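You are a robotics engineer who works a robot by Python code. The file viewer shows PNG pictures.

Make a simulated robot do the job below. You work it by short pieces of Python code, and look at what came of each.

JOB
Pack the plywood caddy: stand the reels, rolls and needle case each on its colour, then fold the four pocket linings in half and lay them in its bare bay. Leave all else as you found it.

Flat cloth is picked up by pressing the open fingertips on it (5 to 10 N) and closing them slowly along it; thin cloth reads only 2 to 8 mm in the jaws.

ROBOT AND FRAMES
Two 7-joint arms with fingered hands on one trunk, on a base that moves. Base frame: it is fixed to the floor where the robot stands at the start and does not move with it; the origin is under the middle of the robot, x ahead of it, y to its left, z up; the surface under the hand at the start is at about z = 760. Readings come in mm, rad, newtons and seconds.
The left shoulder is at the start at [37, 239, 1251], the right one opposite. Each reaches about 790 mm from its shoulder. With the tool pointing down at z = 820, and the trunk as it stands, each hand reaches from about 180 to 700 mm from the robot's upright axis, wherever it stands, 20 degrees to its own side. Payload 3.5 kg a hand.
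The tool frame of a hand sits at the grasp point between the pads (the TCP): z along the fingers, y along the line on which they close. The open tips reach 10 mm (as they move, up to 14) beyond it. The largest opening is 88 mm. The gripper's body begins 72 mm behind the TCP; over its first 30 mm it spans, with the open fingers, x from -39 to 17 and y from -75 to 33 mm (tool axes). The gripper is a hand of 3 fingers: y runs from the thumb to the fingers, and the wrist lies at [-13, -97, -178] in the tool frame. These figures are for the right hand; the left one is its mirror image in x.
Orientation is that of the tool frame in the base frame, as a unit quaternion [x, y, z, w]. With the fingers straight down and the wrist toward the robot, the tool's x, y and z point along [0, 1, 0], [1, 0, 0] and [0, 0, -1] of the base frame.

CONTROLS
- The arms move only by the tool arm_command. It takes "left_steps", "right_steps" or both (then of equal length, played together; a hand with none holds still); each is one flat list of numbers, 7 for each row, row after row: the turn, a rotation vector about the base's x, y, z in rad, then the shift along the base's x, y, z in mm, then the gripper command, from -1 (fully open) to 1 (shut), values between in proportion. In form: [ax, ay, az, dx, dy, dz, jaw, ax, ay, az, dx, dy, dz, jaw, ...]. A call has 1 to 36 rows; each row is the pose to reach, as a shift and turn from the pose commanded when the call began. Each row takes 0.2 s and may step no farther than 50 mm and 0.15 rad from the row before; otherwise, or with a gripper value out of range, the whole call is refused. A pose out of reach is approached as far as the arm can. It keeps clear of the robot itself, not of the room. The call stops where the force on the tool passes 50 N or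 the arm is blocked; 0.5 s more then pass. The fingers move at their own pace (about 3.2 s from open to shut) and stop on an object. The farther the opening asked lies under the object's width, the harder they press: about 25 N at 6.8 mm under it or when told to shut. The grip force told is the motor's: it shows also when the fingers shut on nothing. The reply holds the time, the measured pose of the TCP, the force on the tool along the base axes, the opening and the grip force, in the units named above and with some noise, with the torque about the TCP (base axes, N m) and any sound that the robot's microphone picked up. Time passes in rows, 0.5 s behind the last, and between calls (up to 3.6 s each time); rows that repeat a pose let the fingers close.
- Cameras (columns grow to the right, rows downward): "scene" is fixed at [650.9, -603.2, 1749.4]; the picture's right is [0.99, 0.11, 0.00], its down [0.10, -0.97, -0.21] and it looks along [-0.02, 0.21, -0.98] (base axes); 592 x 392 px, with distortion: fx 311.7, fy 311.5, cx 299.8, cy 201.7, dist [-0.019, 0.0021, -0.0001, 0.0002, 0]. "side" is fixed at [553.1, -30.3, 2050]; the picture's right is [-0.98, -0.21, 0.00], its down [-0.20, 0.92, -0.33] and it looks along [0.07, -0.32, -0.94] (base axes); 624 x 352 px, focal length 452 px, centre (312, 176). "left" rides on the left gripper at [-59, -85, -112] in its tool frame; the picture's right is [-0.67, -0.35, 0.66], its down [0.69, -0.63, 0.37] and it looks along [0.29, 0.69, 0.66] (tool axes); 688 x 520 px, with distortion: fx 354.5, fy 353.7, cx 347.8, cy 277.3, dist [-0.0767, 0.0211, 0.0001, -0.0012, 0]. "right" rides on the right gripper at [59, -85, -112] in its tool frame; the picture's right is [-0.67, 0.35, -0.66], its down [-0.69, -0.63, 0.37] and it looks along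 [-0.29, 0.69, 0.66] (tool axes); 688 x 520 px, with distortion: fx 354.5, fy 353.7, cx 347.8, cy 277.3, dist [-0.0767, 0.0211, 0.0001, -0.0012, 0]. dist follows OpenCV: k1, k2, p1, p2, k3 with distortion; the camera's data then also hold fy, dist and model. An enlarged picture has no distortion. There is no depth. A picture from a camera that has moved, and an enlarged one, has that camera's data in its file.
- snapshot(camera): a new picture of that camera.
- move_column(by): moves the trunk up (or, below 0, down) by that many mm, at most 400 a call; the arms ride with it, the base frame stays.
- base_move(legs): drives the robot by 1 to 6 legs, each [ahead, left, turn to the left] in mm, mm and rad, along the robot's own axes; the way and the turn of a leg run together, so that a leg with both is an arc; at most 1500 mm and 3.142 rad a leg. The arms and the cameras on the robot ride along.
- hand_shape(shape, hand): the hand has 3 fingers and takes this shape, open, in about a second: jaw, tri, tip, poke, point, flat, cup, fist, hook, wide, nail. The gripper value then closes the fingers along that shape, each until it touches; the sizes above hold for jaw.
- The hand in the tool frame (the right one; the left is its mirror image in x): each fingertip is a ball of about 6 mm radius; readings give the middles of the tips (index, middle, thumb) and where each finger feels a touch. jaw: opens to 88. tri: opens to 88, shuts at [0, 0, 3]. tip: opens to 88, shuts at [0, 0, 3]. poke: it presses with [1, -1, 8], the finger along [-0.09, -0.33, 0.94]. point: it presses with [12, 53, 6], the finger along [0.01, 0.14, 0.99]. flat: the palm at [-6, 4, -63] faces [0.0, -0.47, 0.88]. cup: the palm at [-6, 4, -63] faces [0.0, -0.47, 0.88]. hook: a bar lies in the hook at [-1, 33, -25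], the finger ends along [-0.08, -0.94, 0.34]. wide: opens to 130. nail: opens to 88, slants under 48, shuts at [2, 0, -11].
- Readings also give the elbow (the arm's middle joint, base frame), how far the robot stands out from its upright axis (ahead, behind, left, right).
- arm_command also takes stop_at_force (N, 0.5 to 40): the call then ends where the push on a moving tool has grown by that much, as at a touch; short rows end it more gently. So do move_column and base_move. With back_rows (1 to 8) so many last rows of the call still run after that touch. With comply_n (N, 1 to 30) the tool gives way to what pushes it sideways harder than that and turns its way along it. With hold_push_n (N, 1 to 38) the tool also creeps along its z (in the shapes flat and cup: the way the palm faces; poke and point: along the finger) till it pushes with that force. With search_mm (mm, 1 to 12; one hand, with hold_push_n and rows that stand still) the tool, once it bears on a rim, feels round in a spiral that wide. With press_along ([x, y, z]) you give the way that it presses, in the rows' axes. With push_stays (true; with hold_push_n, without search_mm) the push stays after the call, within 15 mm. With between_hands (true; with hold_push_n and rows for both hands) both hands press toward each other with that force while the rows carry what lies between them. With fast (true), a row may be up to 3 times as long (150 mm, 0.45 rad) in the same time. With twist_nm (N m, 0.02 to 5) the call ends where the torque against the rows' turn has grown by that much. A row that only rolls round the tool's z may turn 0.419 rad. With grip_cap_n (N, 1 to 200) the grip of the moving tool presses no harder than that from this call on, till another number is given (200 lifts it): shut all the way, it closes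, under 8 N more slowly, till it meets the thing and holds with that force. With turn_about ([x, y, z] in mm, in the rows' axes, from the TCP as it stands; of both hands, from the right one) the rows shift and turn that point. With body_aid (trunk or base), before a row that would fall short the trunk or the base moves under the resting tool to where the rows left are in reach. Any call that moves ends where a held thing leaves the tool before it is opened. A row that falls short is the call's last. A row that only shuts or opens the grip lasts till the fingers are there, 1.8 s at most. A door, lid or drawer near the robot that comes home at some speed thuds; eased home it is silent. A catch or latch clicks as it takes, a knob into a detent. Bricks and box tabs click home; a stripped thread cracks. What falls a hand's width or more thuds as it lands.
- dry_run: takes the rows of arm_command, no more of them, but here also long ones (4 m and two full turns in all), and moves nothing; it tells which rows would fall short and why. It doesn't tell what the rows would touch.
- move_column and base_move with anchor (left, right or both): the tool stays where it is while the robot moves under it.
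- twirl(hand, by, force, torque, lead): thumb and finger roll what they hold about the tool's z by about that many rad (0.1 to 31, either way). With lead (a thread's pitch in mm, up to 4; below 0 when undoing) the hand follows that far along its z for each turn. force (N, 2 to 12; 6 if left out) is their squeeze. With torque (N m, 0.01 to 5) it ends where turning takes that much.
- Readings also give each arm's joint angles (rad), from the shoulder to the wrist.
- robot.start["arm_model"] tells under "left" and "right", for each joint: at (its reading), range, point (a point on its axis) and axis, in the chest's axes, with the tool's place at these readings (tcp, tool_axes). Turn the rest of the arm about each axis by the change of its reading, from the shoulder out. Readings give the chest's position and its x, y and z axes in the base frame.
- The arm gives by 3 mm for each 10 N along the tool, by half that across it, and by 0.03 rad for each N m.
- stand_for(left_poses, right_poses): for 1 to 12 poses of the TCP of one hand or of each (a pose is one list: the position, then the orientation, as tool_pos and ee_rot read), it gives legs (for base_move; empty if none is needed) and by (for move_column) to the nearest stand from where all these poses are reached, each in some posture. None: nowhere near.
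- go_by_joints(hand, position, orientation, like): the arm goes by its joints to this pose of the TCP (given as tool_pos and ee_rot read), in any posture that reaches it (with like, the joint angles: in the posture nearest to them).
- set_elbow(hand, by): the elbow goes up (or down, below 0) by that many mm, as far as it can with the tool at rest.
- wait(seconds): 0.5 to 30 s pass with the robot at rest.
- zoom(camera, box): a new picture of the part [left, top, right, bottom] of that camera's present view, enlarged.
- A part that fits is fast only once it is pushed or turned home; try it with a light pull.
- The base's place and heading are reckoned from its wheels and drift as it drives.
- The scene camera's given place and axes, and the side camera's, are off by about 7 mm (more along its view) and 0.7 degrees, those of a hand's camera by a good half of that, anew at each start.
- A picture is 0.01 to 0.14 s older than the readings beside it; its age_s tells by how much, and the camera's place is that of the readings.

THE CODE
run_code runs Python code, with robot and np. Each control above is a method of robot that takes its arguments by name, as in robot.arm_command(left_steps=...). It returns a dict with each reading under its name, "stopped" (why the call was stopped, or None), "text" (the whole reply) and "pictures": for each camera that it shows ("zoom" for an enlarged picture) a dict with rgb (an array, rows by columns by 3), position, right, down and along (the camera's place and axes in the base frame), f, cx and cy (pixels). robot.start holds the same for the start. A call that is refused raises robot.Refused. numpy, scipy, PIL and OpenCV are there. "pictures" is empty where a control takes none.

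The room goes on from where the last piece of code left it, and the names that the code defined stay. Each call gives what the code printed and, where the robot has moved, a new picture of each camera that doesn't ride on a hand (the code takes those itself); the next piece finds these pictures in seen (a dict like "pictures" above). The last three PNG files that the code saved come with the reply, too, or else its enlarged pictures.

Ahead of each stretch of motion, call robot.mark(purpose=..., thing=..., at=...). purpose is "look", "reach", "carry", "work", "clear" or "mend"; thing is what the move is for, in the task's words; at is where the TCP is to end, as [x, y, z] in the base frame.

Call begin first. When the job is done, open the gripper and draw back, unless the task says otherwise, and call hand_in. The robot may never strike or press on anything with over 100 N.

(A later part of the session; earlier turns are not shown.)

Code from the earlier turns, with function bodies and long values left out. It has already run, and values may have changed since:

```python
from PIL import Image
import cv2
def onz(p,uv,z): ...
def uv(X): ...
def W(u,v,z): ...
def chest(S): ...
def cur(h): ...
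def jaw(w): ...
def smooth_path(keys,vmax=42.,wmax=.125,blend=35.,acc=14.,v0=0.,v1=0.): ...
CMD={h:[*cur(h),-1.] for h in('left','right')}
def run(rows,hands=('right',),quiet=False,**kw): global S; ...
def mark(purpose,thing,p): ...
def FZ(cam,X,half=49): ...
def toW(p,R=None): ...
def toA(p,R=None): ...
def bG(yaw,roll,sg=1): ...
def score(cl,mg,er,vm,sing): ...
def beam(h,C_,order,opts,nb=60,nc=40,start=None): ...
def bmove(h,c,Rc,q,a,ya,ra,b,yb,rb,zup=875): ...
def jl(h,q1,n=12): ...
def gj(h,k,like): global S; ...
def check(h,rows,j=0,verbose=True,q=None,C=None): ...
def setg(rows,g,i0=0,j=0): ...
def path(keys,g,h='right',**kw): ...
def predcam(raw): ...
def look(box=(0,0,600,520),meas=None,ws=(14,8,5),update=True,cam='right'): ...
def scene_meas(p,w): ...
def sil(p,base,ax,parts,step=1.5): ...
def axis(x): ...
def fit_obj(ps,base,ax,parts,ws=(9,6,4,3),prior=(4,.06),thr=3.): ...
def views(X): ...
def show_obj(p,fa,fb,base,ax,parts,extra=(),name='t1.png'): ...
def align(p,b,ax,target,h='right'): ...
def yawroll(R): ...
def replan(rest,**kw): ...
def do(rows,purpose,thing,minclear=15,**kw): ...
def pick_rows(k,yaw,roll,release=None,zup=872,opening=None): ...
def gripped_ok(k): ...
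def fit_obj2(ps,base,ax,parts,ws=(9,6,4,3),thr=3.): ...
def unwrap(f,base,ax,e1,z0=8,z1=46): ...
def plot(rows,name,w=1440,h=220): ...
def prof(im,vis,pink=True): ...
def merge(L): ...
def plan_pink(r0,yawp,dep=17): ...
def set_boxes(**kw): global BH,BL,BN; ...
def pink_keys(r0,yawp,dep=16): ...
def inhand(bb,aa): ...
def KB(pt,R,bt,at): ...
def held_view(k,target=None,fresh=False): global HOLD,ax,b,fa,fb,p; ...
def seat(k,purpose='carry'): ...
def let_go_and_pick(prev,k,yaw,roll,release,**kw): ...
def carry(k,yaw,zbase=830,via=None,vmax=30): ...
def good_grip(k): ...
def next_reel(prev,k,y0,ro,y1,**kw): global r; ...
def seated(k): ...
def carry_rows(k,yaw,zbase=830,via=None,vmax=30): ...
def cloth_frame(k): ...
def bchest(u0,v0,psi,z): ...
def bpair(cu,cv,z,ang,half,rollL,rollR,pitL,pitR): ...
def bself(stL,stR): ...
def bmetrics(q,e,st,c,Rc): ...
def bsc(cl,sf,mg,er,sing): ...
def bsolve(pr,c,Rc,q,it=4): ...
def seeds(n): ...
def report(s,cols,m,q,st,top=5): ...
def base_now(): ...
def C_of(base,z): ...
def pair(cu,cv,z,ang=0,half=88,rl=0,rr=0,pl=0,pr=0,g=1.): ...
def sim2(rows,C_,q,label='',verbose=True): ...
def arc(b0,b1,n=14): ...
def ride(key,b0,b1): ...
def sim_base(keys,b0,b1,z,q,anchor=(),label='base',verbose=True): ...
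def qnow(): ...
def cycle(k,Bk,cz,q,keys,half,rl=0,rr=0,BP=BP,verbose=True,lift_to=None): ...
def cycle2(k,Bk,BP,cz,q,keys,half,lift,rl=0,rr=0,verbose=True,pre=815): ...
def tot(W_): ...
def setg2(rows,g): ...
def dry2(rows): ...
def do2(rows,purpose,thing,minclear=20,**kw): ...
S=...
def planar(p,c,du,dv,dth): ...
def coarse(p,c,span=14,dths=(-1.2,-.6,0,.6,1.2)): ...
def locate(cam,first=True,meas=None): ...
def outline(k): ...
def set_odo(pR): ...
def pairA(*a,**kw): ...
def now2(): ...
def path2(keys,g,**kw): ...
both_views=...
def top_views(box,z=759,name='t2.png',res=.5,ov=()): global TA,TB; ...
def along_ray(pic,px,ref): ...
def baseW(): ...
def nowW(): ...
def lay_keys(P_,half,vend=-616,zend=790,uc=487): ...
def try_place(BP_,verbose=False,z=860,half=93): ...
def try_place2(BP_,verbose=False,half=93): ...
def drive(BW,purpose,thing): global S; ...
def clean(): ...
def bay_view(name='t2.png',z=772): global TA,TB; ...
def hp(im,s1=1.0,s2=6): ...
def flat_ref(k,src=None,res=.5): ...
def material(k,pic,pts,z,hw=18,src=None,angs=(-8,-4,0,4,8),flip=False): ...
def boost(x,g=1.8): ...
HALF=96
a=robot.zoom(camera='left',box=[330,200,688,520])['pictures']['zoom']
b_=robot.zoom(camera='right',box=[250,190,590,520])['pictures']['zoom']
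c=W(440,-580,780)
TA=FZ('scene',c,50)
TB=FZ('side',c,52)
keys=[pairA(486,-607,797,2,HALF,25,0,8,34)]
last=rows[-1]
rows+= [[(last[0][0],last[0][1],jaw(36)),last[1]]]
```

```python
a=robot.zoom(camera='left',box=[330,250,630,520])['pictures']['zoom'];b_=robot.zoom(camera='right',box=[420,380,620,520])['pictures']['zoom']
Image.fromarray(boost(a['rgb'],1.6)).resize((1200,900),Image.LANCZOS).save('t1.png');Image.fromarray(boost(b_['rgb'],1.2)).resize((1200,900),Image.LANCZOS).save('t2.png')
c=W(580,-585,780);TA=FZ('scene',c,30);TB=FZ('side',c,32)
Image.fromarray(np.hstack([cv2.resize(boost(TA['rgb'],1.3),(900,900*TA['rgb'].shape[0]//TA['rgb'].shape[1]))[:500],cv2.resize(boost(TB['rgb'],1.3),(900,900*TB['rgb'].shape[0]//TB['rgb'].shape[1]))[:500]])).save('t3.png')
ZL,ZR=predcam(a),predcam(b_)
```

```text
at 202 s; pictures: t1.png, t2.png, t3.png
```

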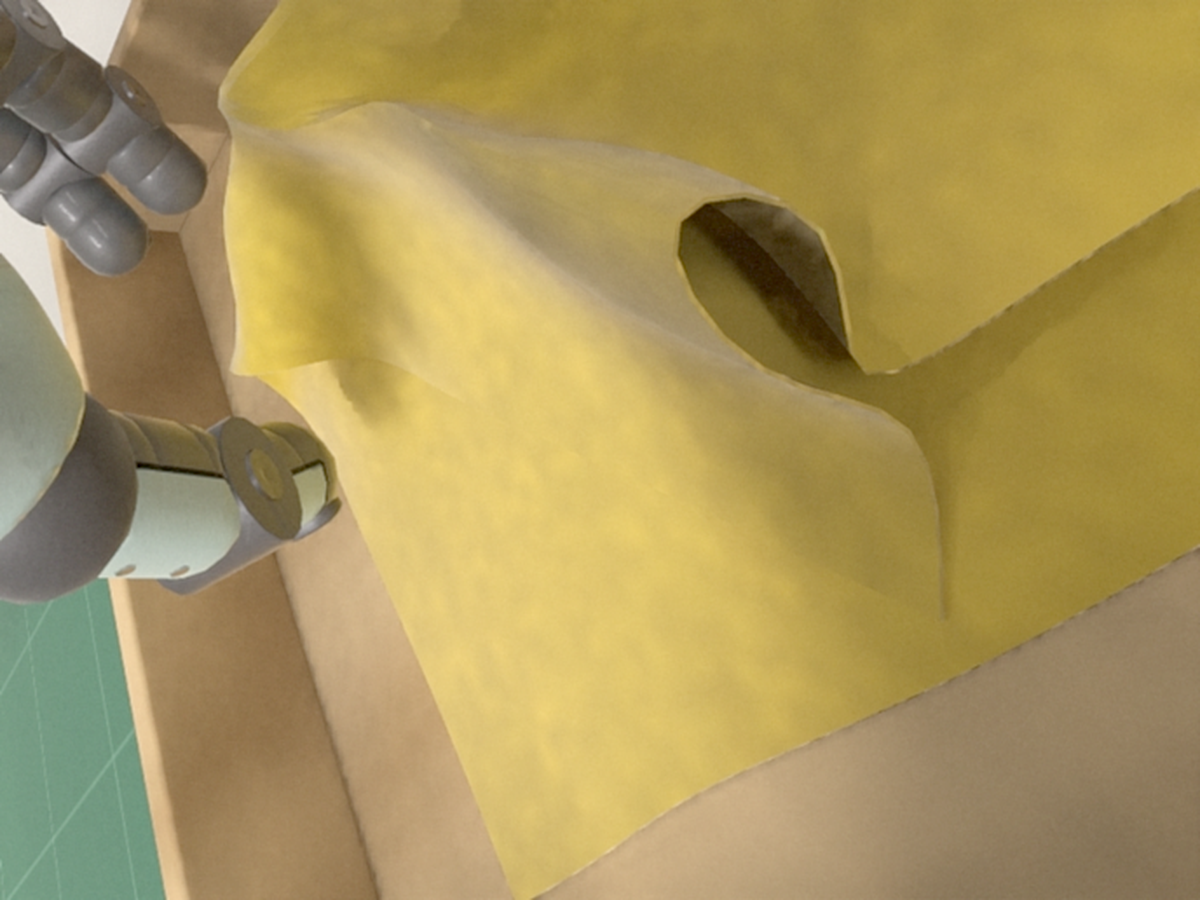

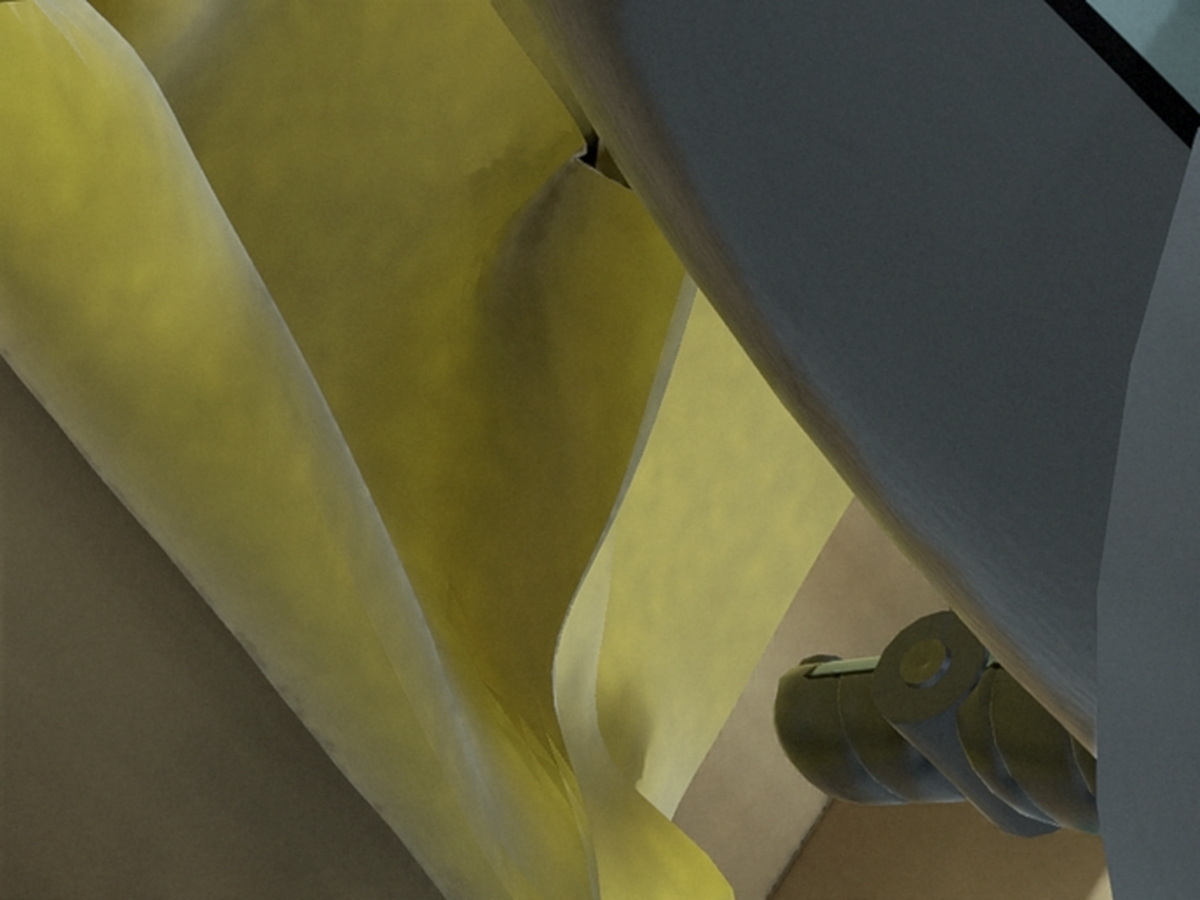

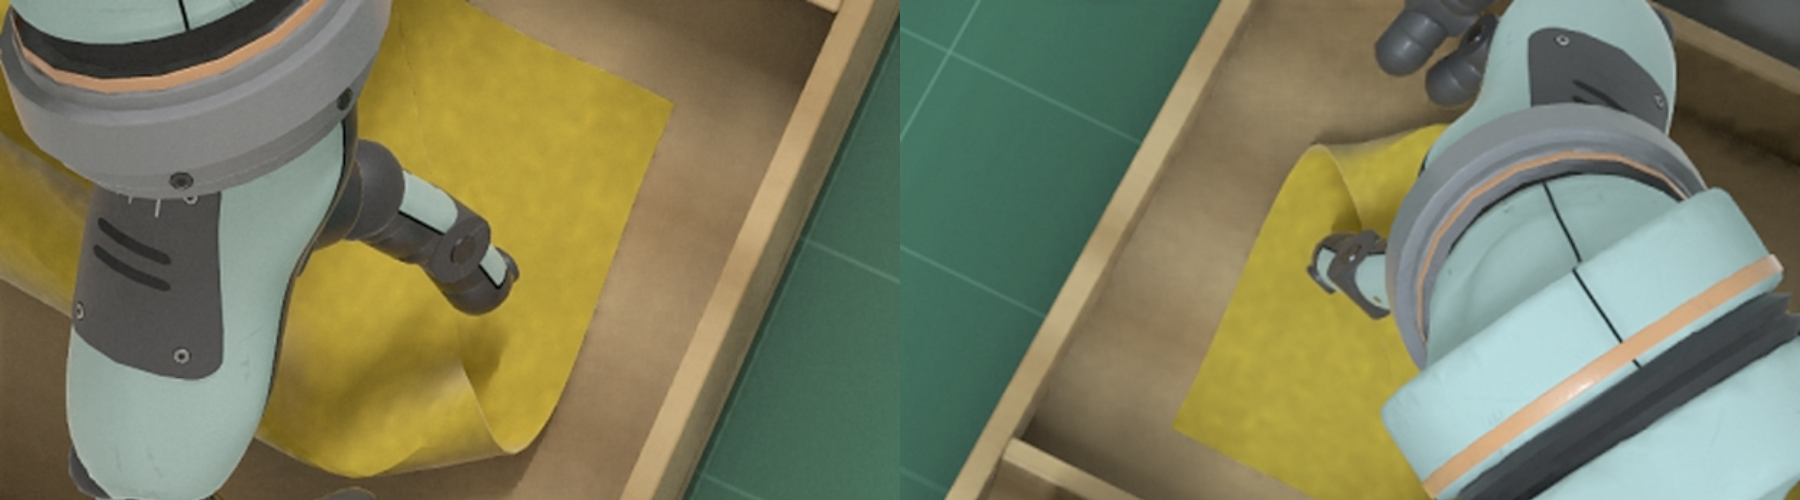

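```python
def lp(P_,px,z): return uv(onz(P_,np.array(px)*688/1200,z)[0]).round(1).tolist()
for n_,px,z in [('top corner',(945,622),768),('lower corner',(520,903),767),('edge mid',(660,495),768),('side kink',(330,362),775),('flap free',(935,490),770),('flap free2',(885,412),776),('cone foot',(868,373),768),('top edge',(1200,190),768),('low edge',(1200,545),767),('cone top',(700,200),795),('dcone',(225,105),788),('end',(240,372),782)]:
    print(n_,lp(ZL,px,z))
print(robot.start['arm_model'].keys())
print([ (k[0].round(1),) for k in nowW()])
```

```text
top corner [535.9, -535.9, 768.0]
lower corner [599.9, -535.9, 767.0]
edge mid [553.3, -557.0, 768.0]
side kink [585.8, -597.0, 775.0]
flap free [528.5, -542.6, 770.0]
flap free2 [524.3, -546.6, 776.0]
cone foot [527.7, -552.9, 768.0]
top edge [500.8, -547.9, 768.0]
low edge [517.9, -532.2, 767.0]
cone top [514.7, -557.0, 795.0]
dcone [570.1, -631.8, 788.0]
end [597.8, -603.9, 782.0]
dict_keys(['left', 'right'])
[(array([ 385.2, -744.7,  797. ]),), (array([ 199.4, -696.3,  797. ]),)]
at 202 s; pictures: none, as the robot has not moved
```

```python
def handR(h,ang=0,roll=0,pitch=0):
    o=pair(0,0,0,ang,0,roll,roll,pitch,pitch);return o[0 if h=='left' else 1][1]
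def tipkey(h,X,R,tip,g):
    p=W(*X)-R@np.array(tip,float);return toA(p,R)+(g,)
RL=handR('left',10,20,-3);tipL=(-5,12.4,3);gL=jaw(12)
hold=now2()[1]
k1=tipkey('left',(574,-600,822),handR('left',4,24,4),tipL,gL);k2=tipkey('left',(548,-545,812),RL,tipL,gL);k3=tipkey('left',(535,-546,778),RL,tipL,gL)
def lonly(keys,g,**kw):
    rows=smooth_path([now2()]+[[k,now2()[1]] for k in keys],**kw)
    return [[(r_[0][0],r_[0][1],g),now2()[1]] for r_ in rows]
rows=lonly([k1,k2,k3],gL,vmax=22,blend=20)
q,w=sim2(rows,chest(S),qnow(),'reach');print(dry2(rows))
k4=tipkey('left',(566,-537,775),RL,tipL,gL);k5=tipkey('left',(594,-540,775),RL,tipL,gL)
rows2=[[r_[0],hold] for r_ in smooth_path([[k3],[k4],[k5]],vmax=8,blend=15)]
q,w=sim2(rows2,chest(S),q,'slide');print(dry2(rows+rows2))
for t in [(-5,12.4,3),(9,12.4,3),(0,-13,3)]: print(uv(toW(k3[0],k3[1])[0]+RL@np.array(t)))
```

```text
reach    n 8 cl 33 self 42 mg 0.72 er 0.0 sg 1.30 v 0.11 L [1.41, 0.5, -0.88, 1.34, 1.07, -1.51, 0.69] [ 496. -179.  924.] R [1.54, 0.57, -0.93, 1.19, 2.03, -2.12, -0.77] [ 108. -593.  968.]
True
slide    n 8 cl 26 self 48 mg 0.75 er 0.0 sg 1.30 v 0.03 L [1.42, 0.54, -0.85, 1.19, 1.1, -1.37, 0.49] [ 504. -172.  932.] R [1.54, 0.57, -0.93, 1.19, 2.03, -2.12, -0.77] [ 108. -593.  968.]
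True
[ 535. -546.  778.]
[ 548.  -544.   782.8]
[ 535.2 -520.3  781. ]
at 202 s; pictures: scene, side
```

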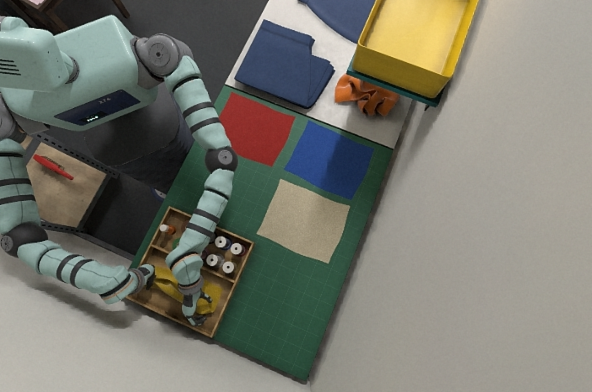

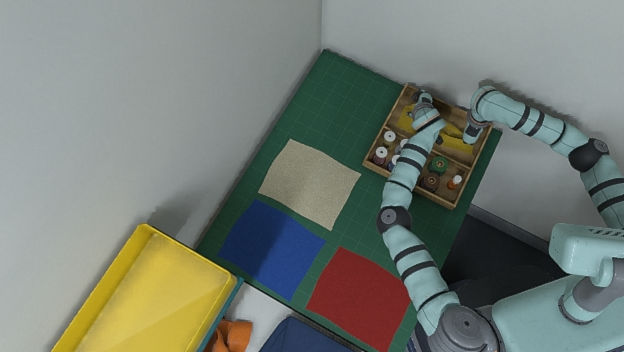

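```python
mark('mend','yellow pocket lining',rows[-1][0][0])
r=run([[r_[0]] for r_ in rows],('left',))
both_views('t1.png');bay_view('t2.png',z=770)
a=robot.zoom(camera='left',box=[280,220,520,460])['pictures']['zoom'];Image.fromarray(boost(a['rgb'],1.6)).resize((1200,900),Image.LANCZOS).save('t3.png');ZL=predcam(a)
```

```text
t=204.1 stopped=None
 left tcp(uvz) [ 528.7 -541.2  783.6] cmd [ 528.7 -541.4  784.2] F(uvz) [ 0.2 -0.7  2. ] gap 11.2 grip 0.1 elbow [ 491.7 -175.8  925. ] q [1.401, 0.499, -0.869, 1.351, 1.077, -1.525, 0.696] tips [[-5.0, 11.7, 3.8], [8.8, 11.6, 4.4], [0.0, -13.7, 2.0]]
  >> left joints allow a turn about the tool's z of: [1.222, -0.873]
at 204 s; pictures: scene, side, t1.png, t2.png, t3.png
```

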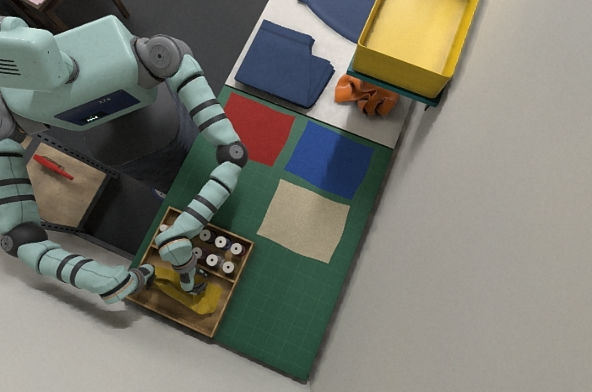

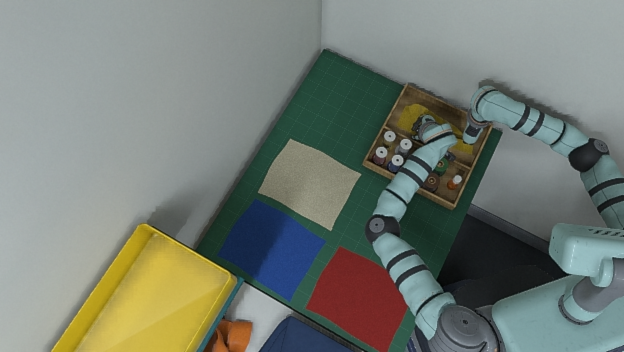

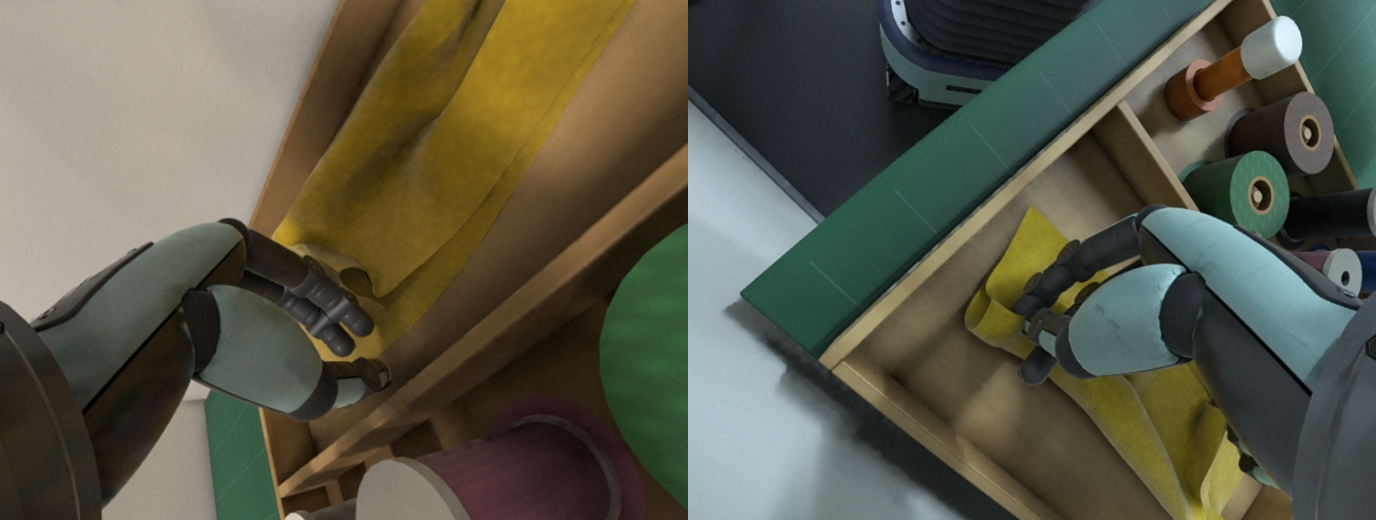

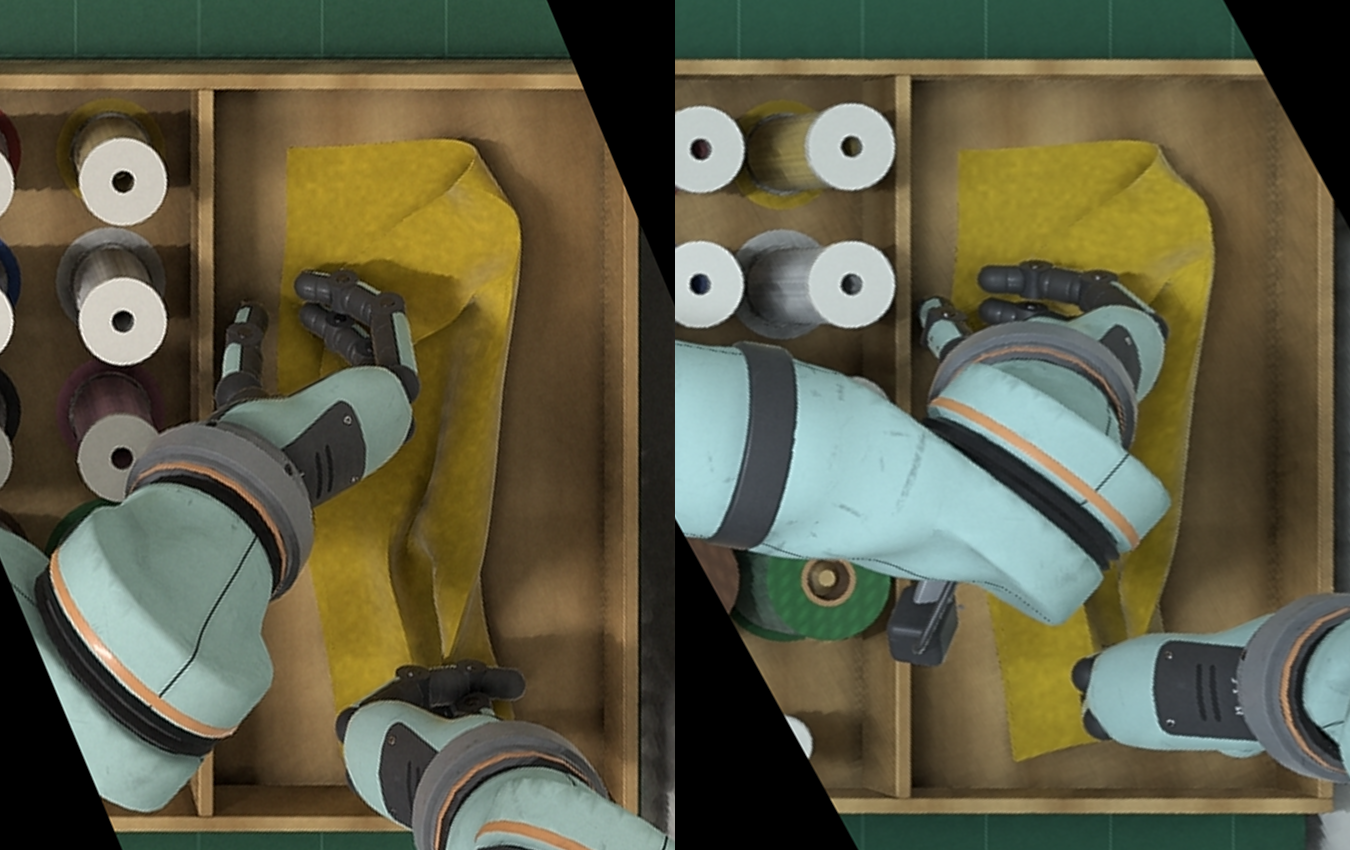

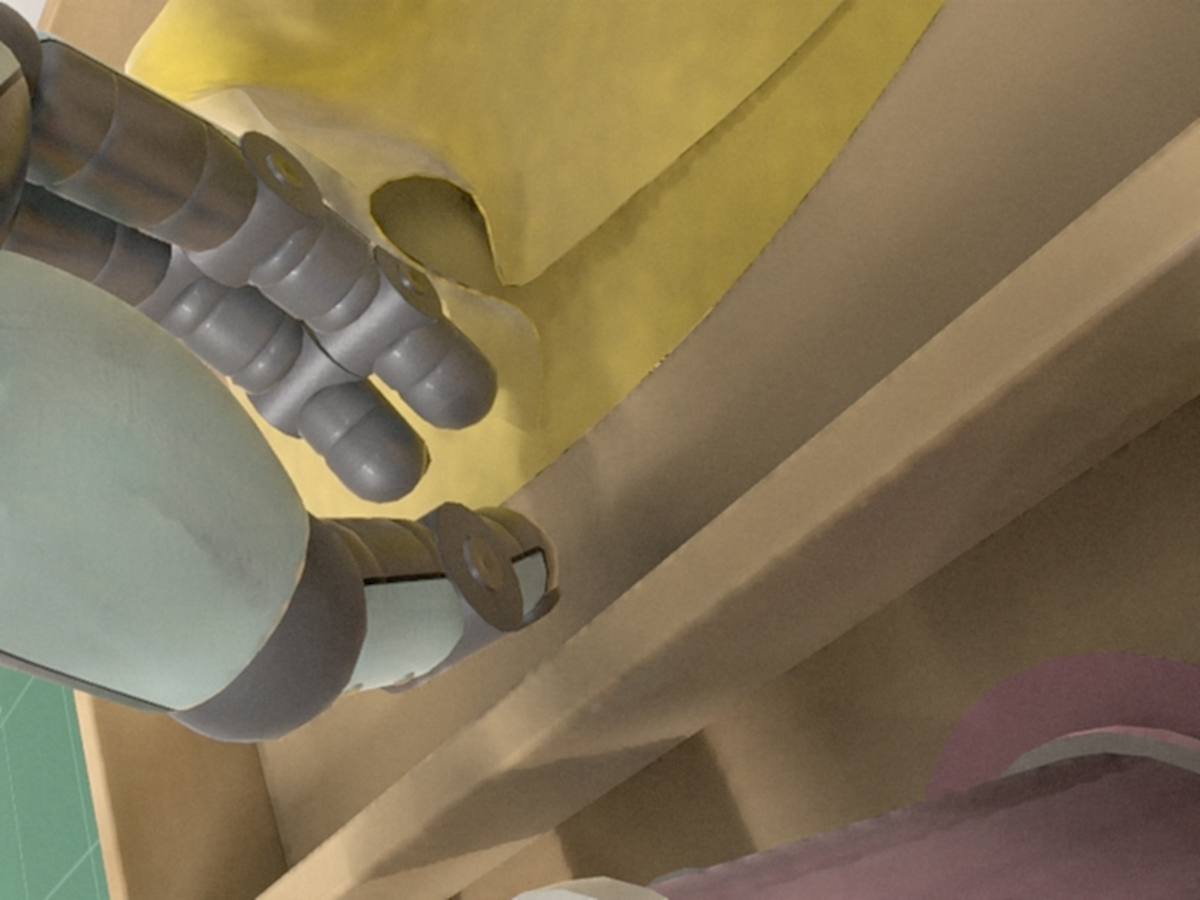

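```python
for n_,px,z in [('top corner',(543,428),768),('top corner',(543,428),766),('flap free',(538,330),770),('cone foot',(508,286),768),('low edge',(660,365),767)]:
    print(n_,lp(ZL,px,z))
pw,Rw=toW(*cur('left'));print([uv(pw+Rw@np.array(t)).round(1) for t in S['left_fingertips']])
print(S['left_wrist_force'])
```

```text
top corner [533.0, -534.6, 768.0]
top corner [535.0, -535.8, 766.0]
flap free [524.9, -543.5, 770.0]
cone foot [528.3, -552.9, 768.0]
low edge [513.1, -530.1, 767.0]
[array([ 535.2, -545. ,  776.6]), array([ 548.1, -542.8,  780.8]), array([ 534.7, -519.5,  781.4])]
[0.0, -0.7, 2.0]
at 204 s; pictures: none, as the robot has not moved
```

```python
k3=tuple(CMD['left']);k4=tipkey('left',(566,-537,778),RL,tipL,gL);k5=tipkey('left',(593,-541,778),RL,tipL,gL)
rows=[[k3]]*3+smooth_path([[k3],[k4],[k5]],vmax=8,blend=15)
mark('work','yellow pocket lining',k5[0])
r=run(rows,('left',),hold_push_n=4,press_along=[0,0,-1])
print(S['text'][-600:])
both_views('t1.png');bay_view('t2.png',z=770)
```

```text
t=206.8 stopped=None
 left tcp(uvz) [ 585.2 -538.7  780.4] cmd [ 585.2 -538.7  780.4] F(uvz) [-3.3 -4.   1.9] gap 9.4 grip 0.0 elbow [ 498.8 -171.6  933. ] q [1.414, 0.531, -0.836, 1.19, 1.094, -1.384, 0.492] tips [[-4.9, 10.7, 3.1], [8.8, 11.6, 4.4], [-0.3, -11.9, 2.4]]
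  >> left_touch: [[-8.3, 11.6, 9.8], -, [0.2, -27.4, -14.6]]
  >> left joints allow a turn about the tool's z of: [0.873, -1.222]
que: [-0.17, -0.11, 0.0]
right_finger_gap: 0.0
right_grasp_force: 24.7
right_shape: jaw
right_fingertips: [[7.6, 11.7, 1.4], [-7.9, -9.0, -2.9], [-0.2, 9.9, -2.9]]
right_joint angles: [1.543, 0.565, -0.932, 1.185, 2.035, -2.122, -0.768]
right_elbow: [-69.0, -596.0, 970.0]
left joints allow a turn about the tool's z of: [0.873, -1.222]
trunk travel left (down, up): [-119.0, 336.0]
robot x, y, heading: [-19.0, -95.6, -1.064]
stands out: [760.0, 260.0, 360.0, 360.0]
chest position: [11.5, -152.3, 1031.2]
chest axes: [[0.4641, -0.8348, -0.2964], [0.8741, 0.4857, 0.0008], [0.1433, -0.2594, 0.9551]]
at 207 s; pictures: scene, side, t1.png, t2.png
```

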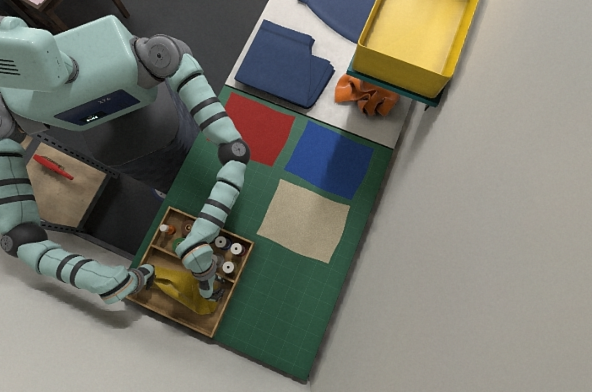

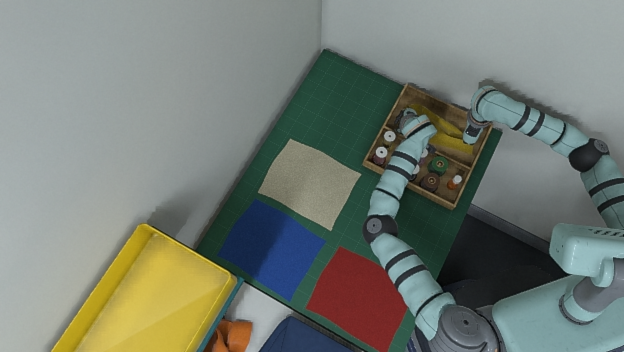

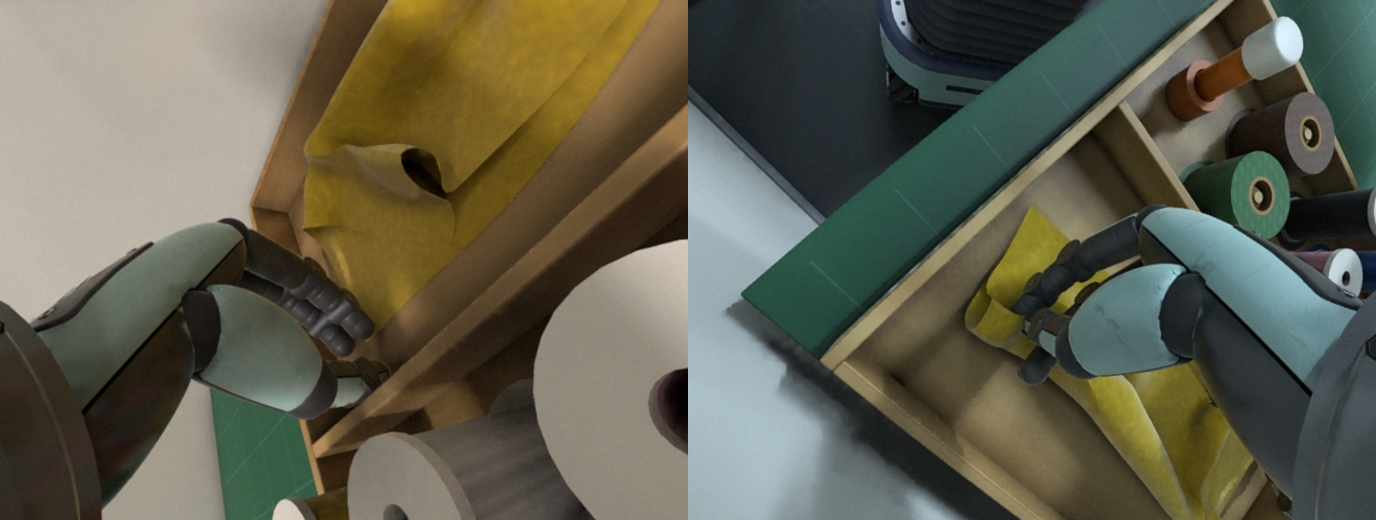

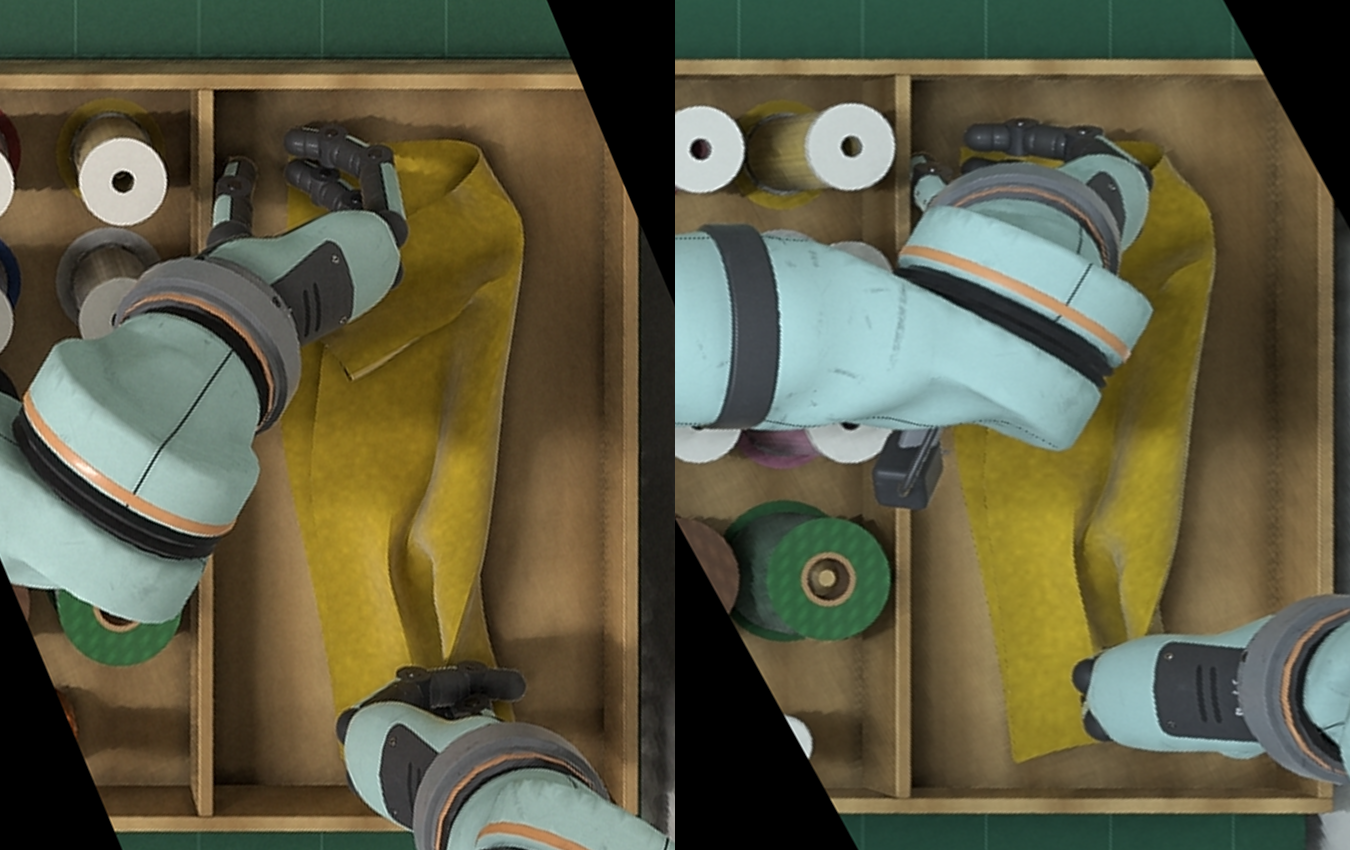

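```python
CMD['left'][0]=CMD['left'][0]+np.array([0,0,-0.5])
RL=handR('left',0,14,0);gL=jaw(18);tip0=(0,0,3)
kk=[tipkey('left',(588,-542,800),handR('left',8,19,-2),tip0,gL),tipkey('left',(545,-562,826),handR('left',4,16,0),tip0,gL),tipkey('left',(492,-574,812),RL,tip0,gL),tipkey('left',(484,-575,779),RL,tip0,gL),tipkey('left',(500,-574,778),RL,tip0,gL)]
rows=lonly(kk,gL,vmax=24,blend=14)
q,w=sim2(rows,chest(S),qnow(),'reach');print(dry2(rows))
rows2=[[r_[0],now2()[1]] for r_ in smooth_path([[kk[-1]],[tipkey('left',(550,-568,777.5),RL,tip0,gL)],[tipkey('left',(596,-560,777.5),RL,tip0,gL)]],vmax=10,blend=15)]
q,w=sim2(rows2,chest(S),q,'sweep');print(dry2(rows+rows2))
print([uv(toW(*r_[0][:2])[0]).round().tolist() for r_ in rows])
```

```text
reach    n10 cl 32 self -1 mg 0.75 er 0.0 sg 1.30 v 0.04 L [1.42, 0.41, -0.84, 1.22, 1.13, -1.33, 0.46] [ 478. -199.  922.] R [1.54, 0.57, -0.93, 1.18, 2.02, -2.12, -0.77] [ 108. -592.  968.]
True
sweep    n10 cl 31 self 20 mg 0.65 er 0.0 sg 1.30 v 0.04 L [1.46, 0.46, -0.77, 0.95, 1.26, -1.19, 0.1] [ 490. -193.  938.] R [1.54, 0.57, -0.93, 1.18, 2.02, -2.12, -0.77] [ 108. -592.  968.]
True
[[591.0, -534.0, 787.0], [585.0, -542.0, 803.0], [569.0, -551.0, 814.0], [552.0, -559.0, 824.0], [533.0, -565.0, 826.0], [512.0, -569.0, 820.0], [493.0, -574.0, 814.0], [486.0, -575.0, 794.0], [490.0, -575.0, 782.0], [499.0, -574.0, 781.0]]
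at 207 s; pictures: scene, side
```

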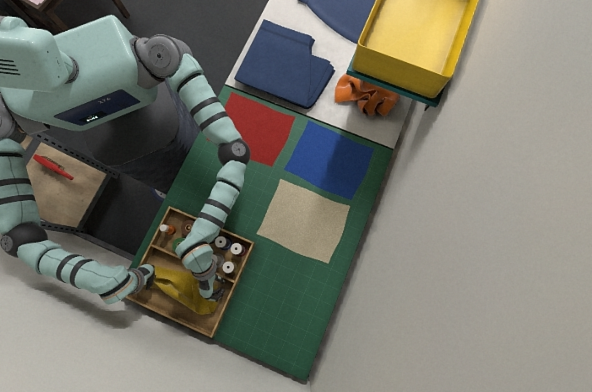

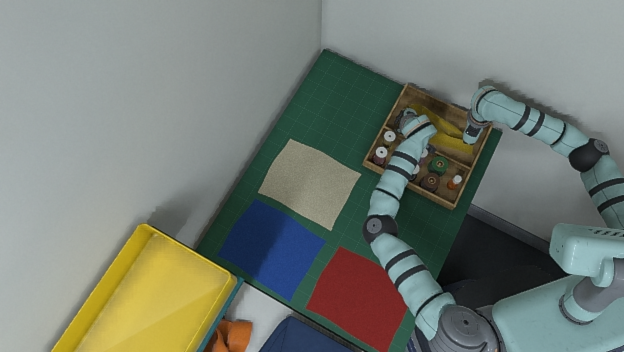

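```python
for ro,an,pi in [(0,0,0),(2,-10,0),(4,-15,2),(0,-10,3)]:
    RL=handR('left',an,ro,pi)
    kk=[tipkey('left',(588,-542,800),handR('left',8,18,-2),tip0,gL),tipkey('left',(548,-562,826),handR('left',an/2,9,0),tip0,gL),tipkey('left',(496,-574,812),RL,tip0,gL),tipkey('left',(491,-575,779),RL,tip0,gL),tipkey('left',(503,-574,777.5),RL,tip0,gL)]
    rows=lonly(kk,gL,vmax=24,blend=14)
    print(ro,an,pi);q,w=sim2(rows,chest(S),qnow(),'reach')
    rows2=[[r_[0],now2()[1]] for r_ in smooth_path([[kk[-1]],[tipkey('left',(550,-568,777.5),RL,tip0,gL)],[tipkey('left',(596,-560,777.5),handR('left',an,ro+6,pi),tip0,gL)]],vmax=10,blend=15)]
    q,w=sim2(rows2,chest(S),q,'sweep')
```

```text
0 0 0
reach    n 9 cl 34 self 23 mg 0.75 er 0.0 sg 1.30 v 0.09 L [1.43, 0.4, -0.74, 1.07, 1.38, -1.3, 0.31] [ 477. -201.  924.] R [1.54, 0.57, -0.93, 1.18, 2.02, -2.12, -0.77] [ 108. -592.  968.]
sweep    n10 cl 36 self 40 mg 0.51 er 0.0 sg 1.30 v 0.04 L [1.48, 0.43, -0.69, 0.81, 1.4, -1.22, -0.01] [ 485. -203.  944.] R [1.54, 0.57, -0.93, 1.18, 2.02, -2.12, -0.77] [ 108. -592.  968.]
2 -10 0
reach    n 9 cl 34 self 22 mg 0.71 er 0.0 sg 1.30 v 0.12 L [1.44, 0.39, -0.73, 1.01, 1.48, -1.31, 0.07] [ 475. -205.  928.] R [1.54, 0.57, -0.93, 1.18, 2.02, -2.12, -0.77] [ 108. -592.  968.]
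sweep    n10 cl 36 self 39 mg 0.45 er 0.0 sg 1.30 v 0.04 L [1.5, 0.41, -0.67, 0.75, 1.51, -1.24, -0.27] [ 482. -207.  948.] R [1.54, 0.57, -0.93, 1.18, 2.02, -2.12, -0.77] [ 108. -592.  968.]
4 -15 2
reach    n10 cl 33 self 21 mg 0.73 er 0.0 sg 1.30 v 0.12 L [1.42, 0.4, -0.71, 1.03, 1.5, -1.28, -0.06] [ 477. -200.  923.] R [1.54, 0.57, -0.93, 1.18, 2.02, -2.12, -0.77] [ 108. -592.  968.]
sweep    n10 cl 33 self 39 mg 0.47 er 0.0 sg 1.30 v 0.04 L [1.47, 0.43, -0.64, 0.77, 1.54, -1.22, -0.39] [ 485. -201.  942.] R [1.54, 0.57, -0.93, 1.18, 2.02, -2.12, -0.77] [ 108. -592.  968.]
0 -10 3
reach    n 9 cl 34 self 25 mg 0.73 er 0.0 sg 1.30 v 0.12 L [1.41, 0.4, -0.7, 1.03, 1.5, -1.27, 0.03] [ 478. -198.  921.] R [1.54, 0.57, -0.93, 1.18, 2.02, -2.12, -0.77] [ 108. -592.  968.]
sweep    n10 cl 36 self 43 mg 0.46 er 0.0 sg 1.30 v 0.04 L [1.47, 0.42, -0.63, 0.76, 1.54, -1.21, -0.3] [ 485. -202.  942.] R [1.54, 0.57, -0.93, 1.18, 2.02, -2.12, -0.77] [ 108. -592.  968.]
at 207 s; pictures: none, as the robot has not moved
```

```python
RL=handR('left',0,0,1)
kk=[tipkey('left',(588,-542,800),handR('left',8,18,-2),tip0,gL),tipkey('left',(548,-562,826),handR('left',0,9,0),tip0,gL),tipkey('left',(496,-574,812),RL,tip0,gL),tipkey('left',(491,-575,778),RL,tip0,gL),tipkey('left',(503,-574,777),RL,tip0,gL)]
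rows=smooth_path([[tuple(CMD['left'])]]+[[k] for k in kk],vmax=24,blend=14,v1=10)+smooth_path([[kk[-1]],[tipkey('left',(548,-568,777),RL,tip0,gL)]],vmax=10,v0=10)
rows=setg2(rows,gL)
mark('mend','yellow pocket lining',rows[-1][0][0])
r=run(rows,('left',))
both_views('t1.png');bay_view('t2.png',z=770)
```

```text
t=209.9 stopped=None
 left tcp(uvz) [ 541.  -575.3  779.2] cmd [ 539.5 -576.2  781.1] F(uvz) [ 1.1 -0.7  0.9] gap 16.8 grip 0.1 elbow [ 480. -196.  931.] q [1.433, 0.422, -0.679, 0.949, 1.435, -1.269, 0.134] tips [[-5.6, 15.4, 3.9], [9.1, 15.4, 3.4], [-1.5, -14.6, 3.4]]
  >> left joints allow a turn about the tool's z of: [0.349, -1.396]
at 210 s; pictures: scene, side, t1.png, t2.png
```

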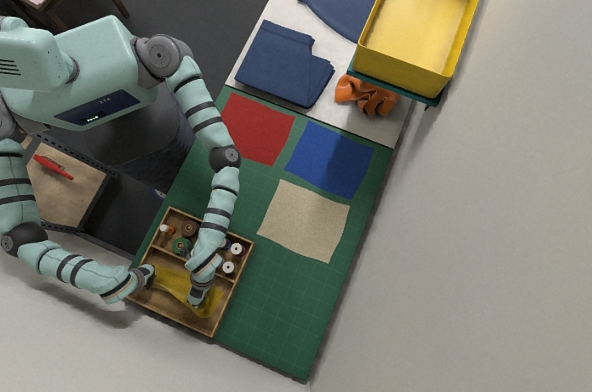

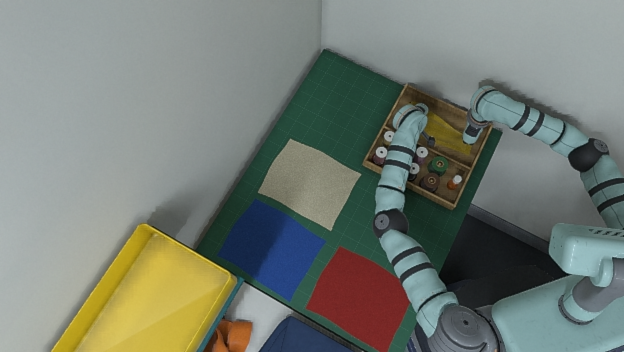

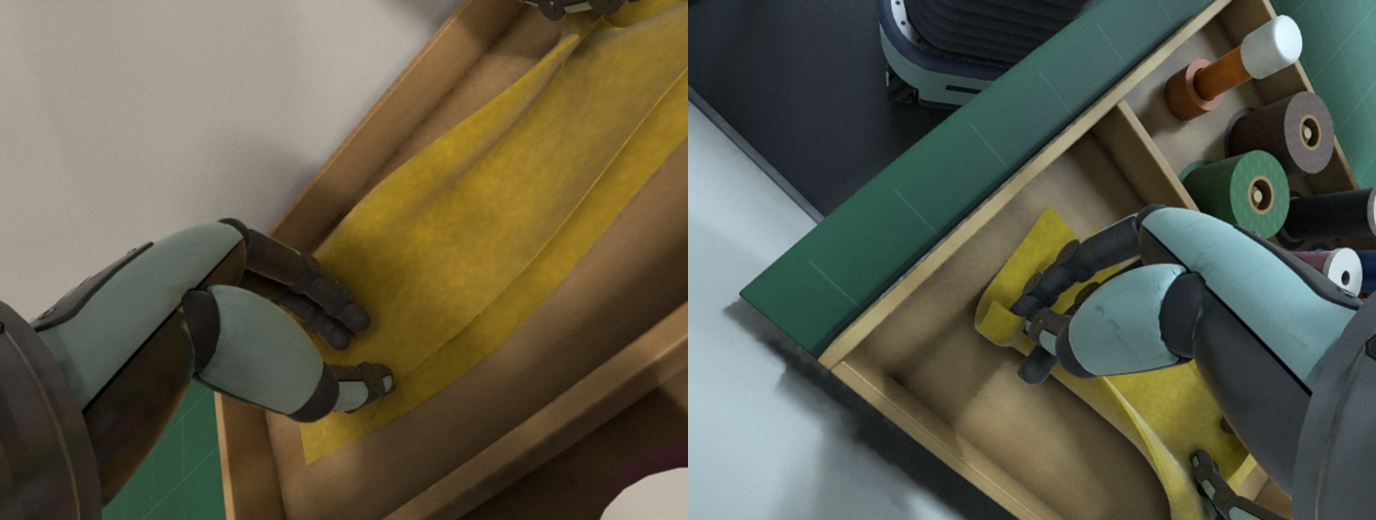

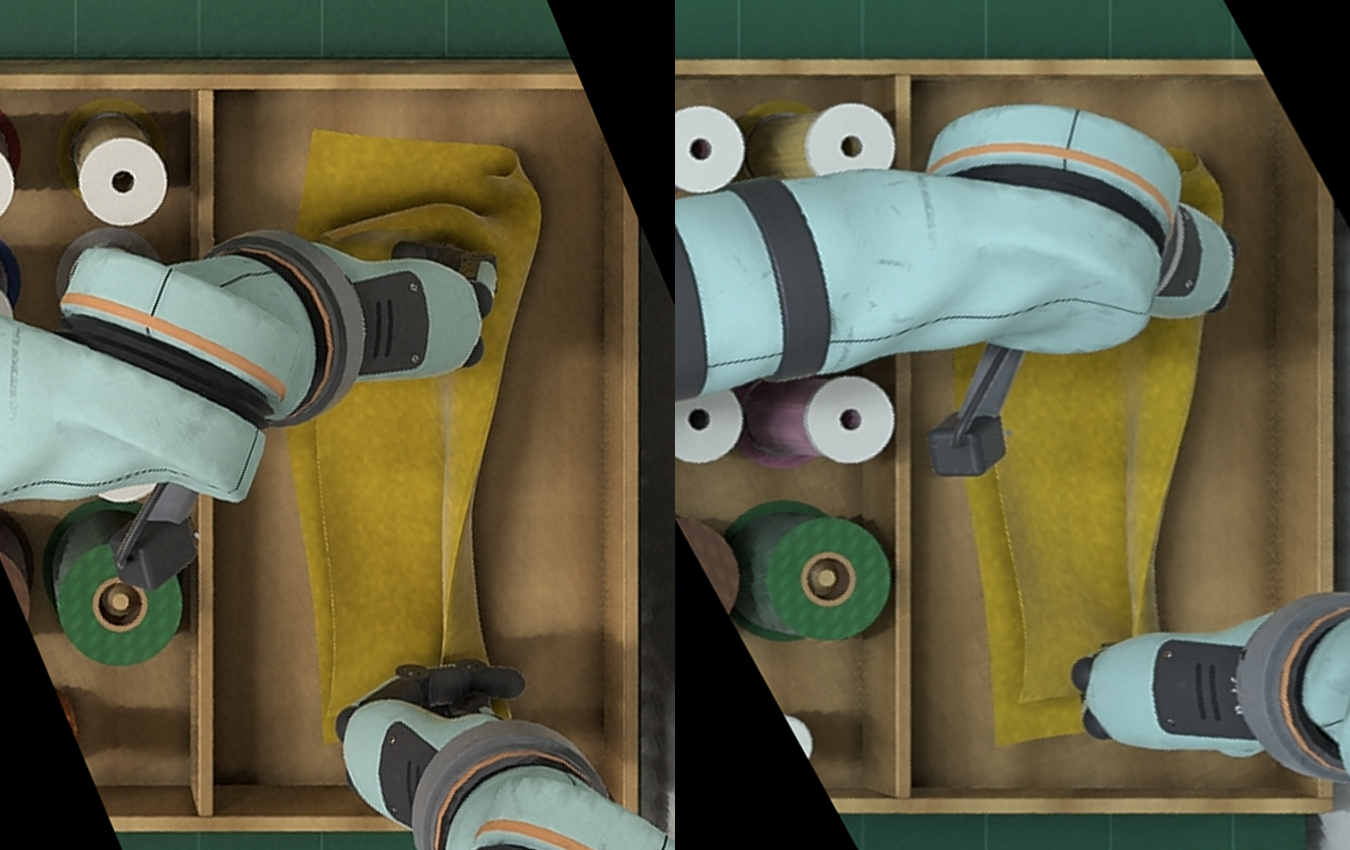

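```python
RL2=handR('left',0,8,1)
rows=setg2(smooth_path([[tuple(CMD['left'])],[tipkey('left',(562,-566,779),RL,tip0,gL)],[tipkey('left',(598,-566,779),RL2,tip0,gL)]],vmax=10,blend=10),gL)
mark('work','yellow pocket lining',rows[-1][0][0])
r=run(rows,('left',))
both_views('t1.png');bay_view('t2.png',z=770)
```

```text
t=211.4 stopped=None
 left tcp(uvz) [ 590.9 -574.6  780.9] cmd [ 589.1 -575.2  783. ] F(uvz) [-0.9 -0.3 -0.8] gap 17.5 grip 0.1 elbow [ 481.4 -200.8  944. ] q [1.477, 0.428, -0.686, 0.829, 1.36, -1.196, -0.012] tips [[-5.6, 15.4, 3.9], [9.1, 15.4, 3.4], [0.0, -14.7, 2.7]]
  >> left joints allow a turn about the tool's z of: [0.349, -1.571]
at 211 s; pictures: scene, side, t1.png, t2.png
```

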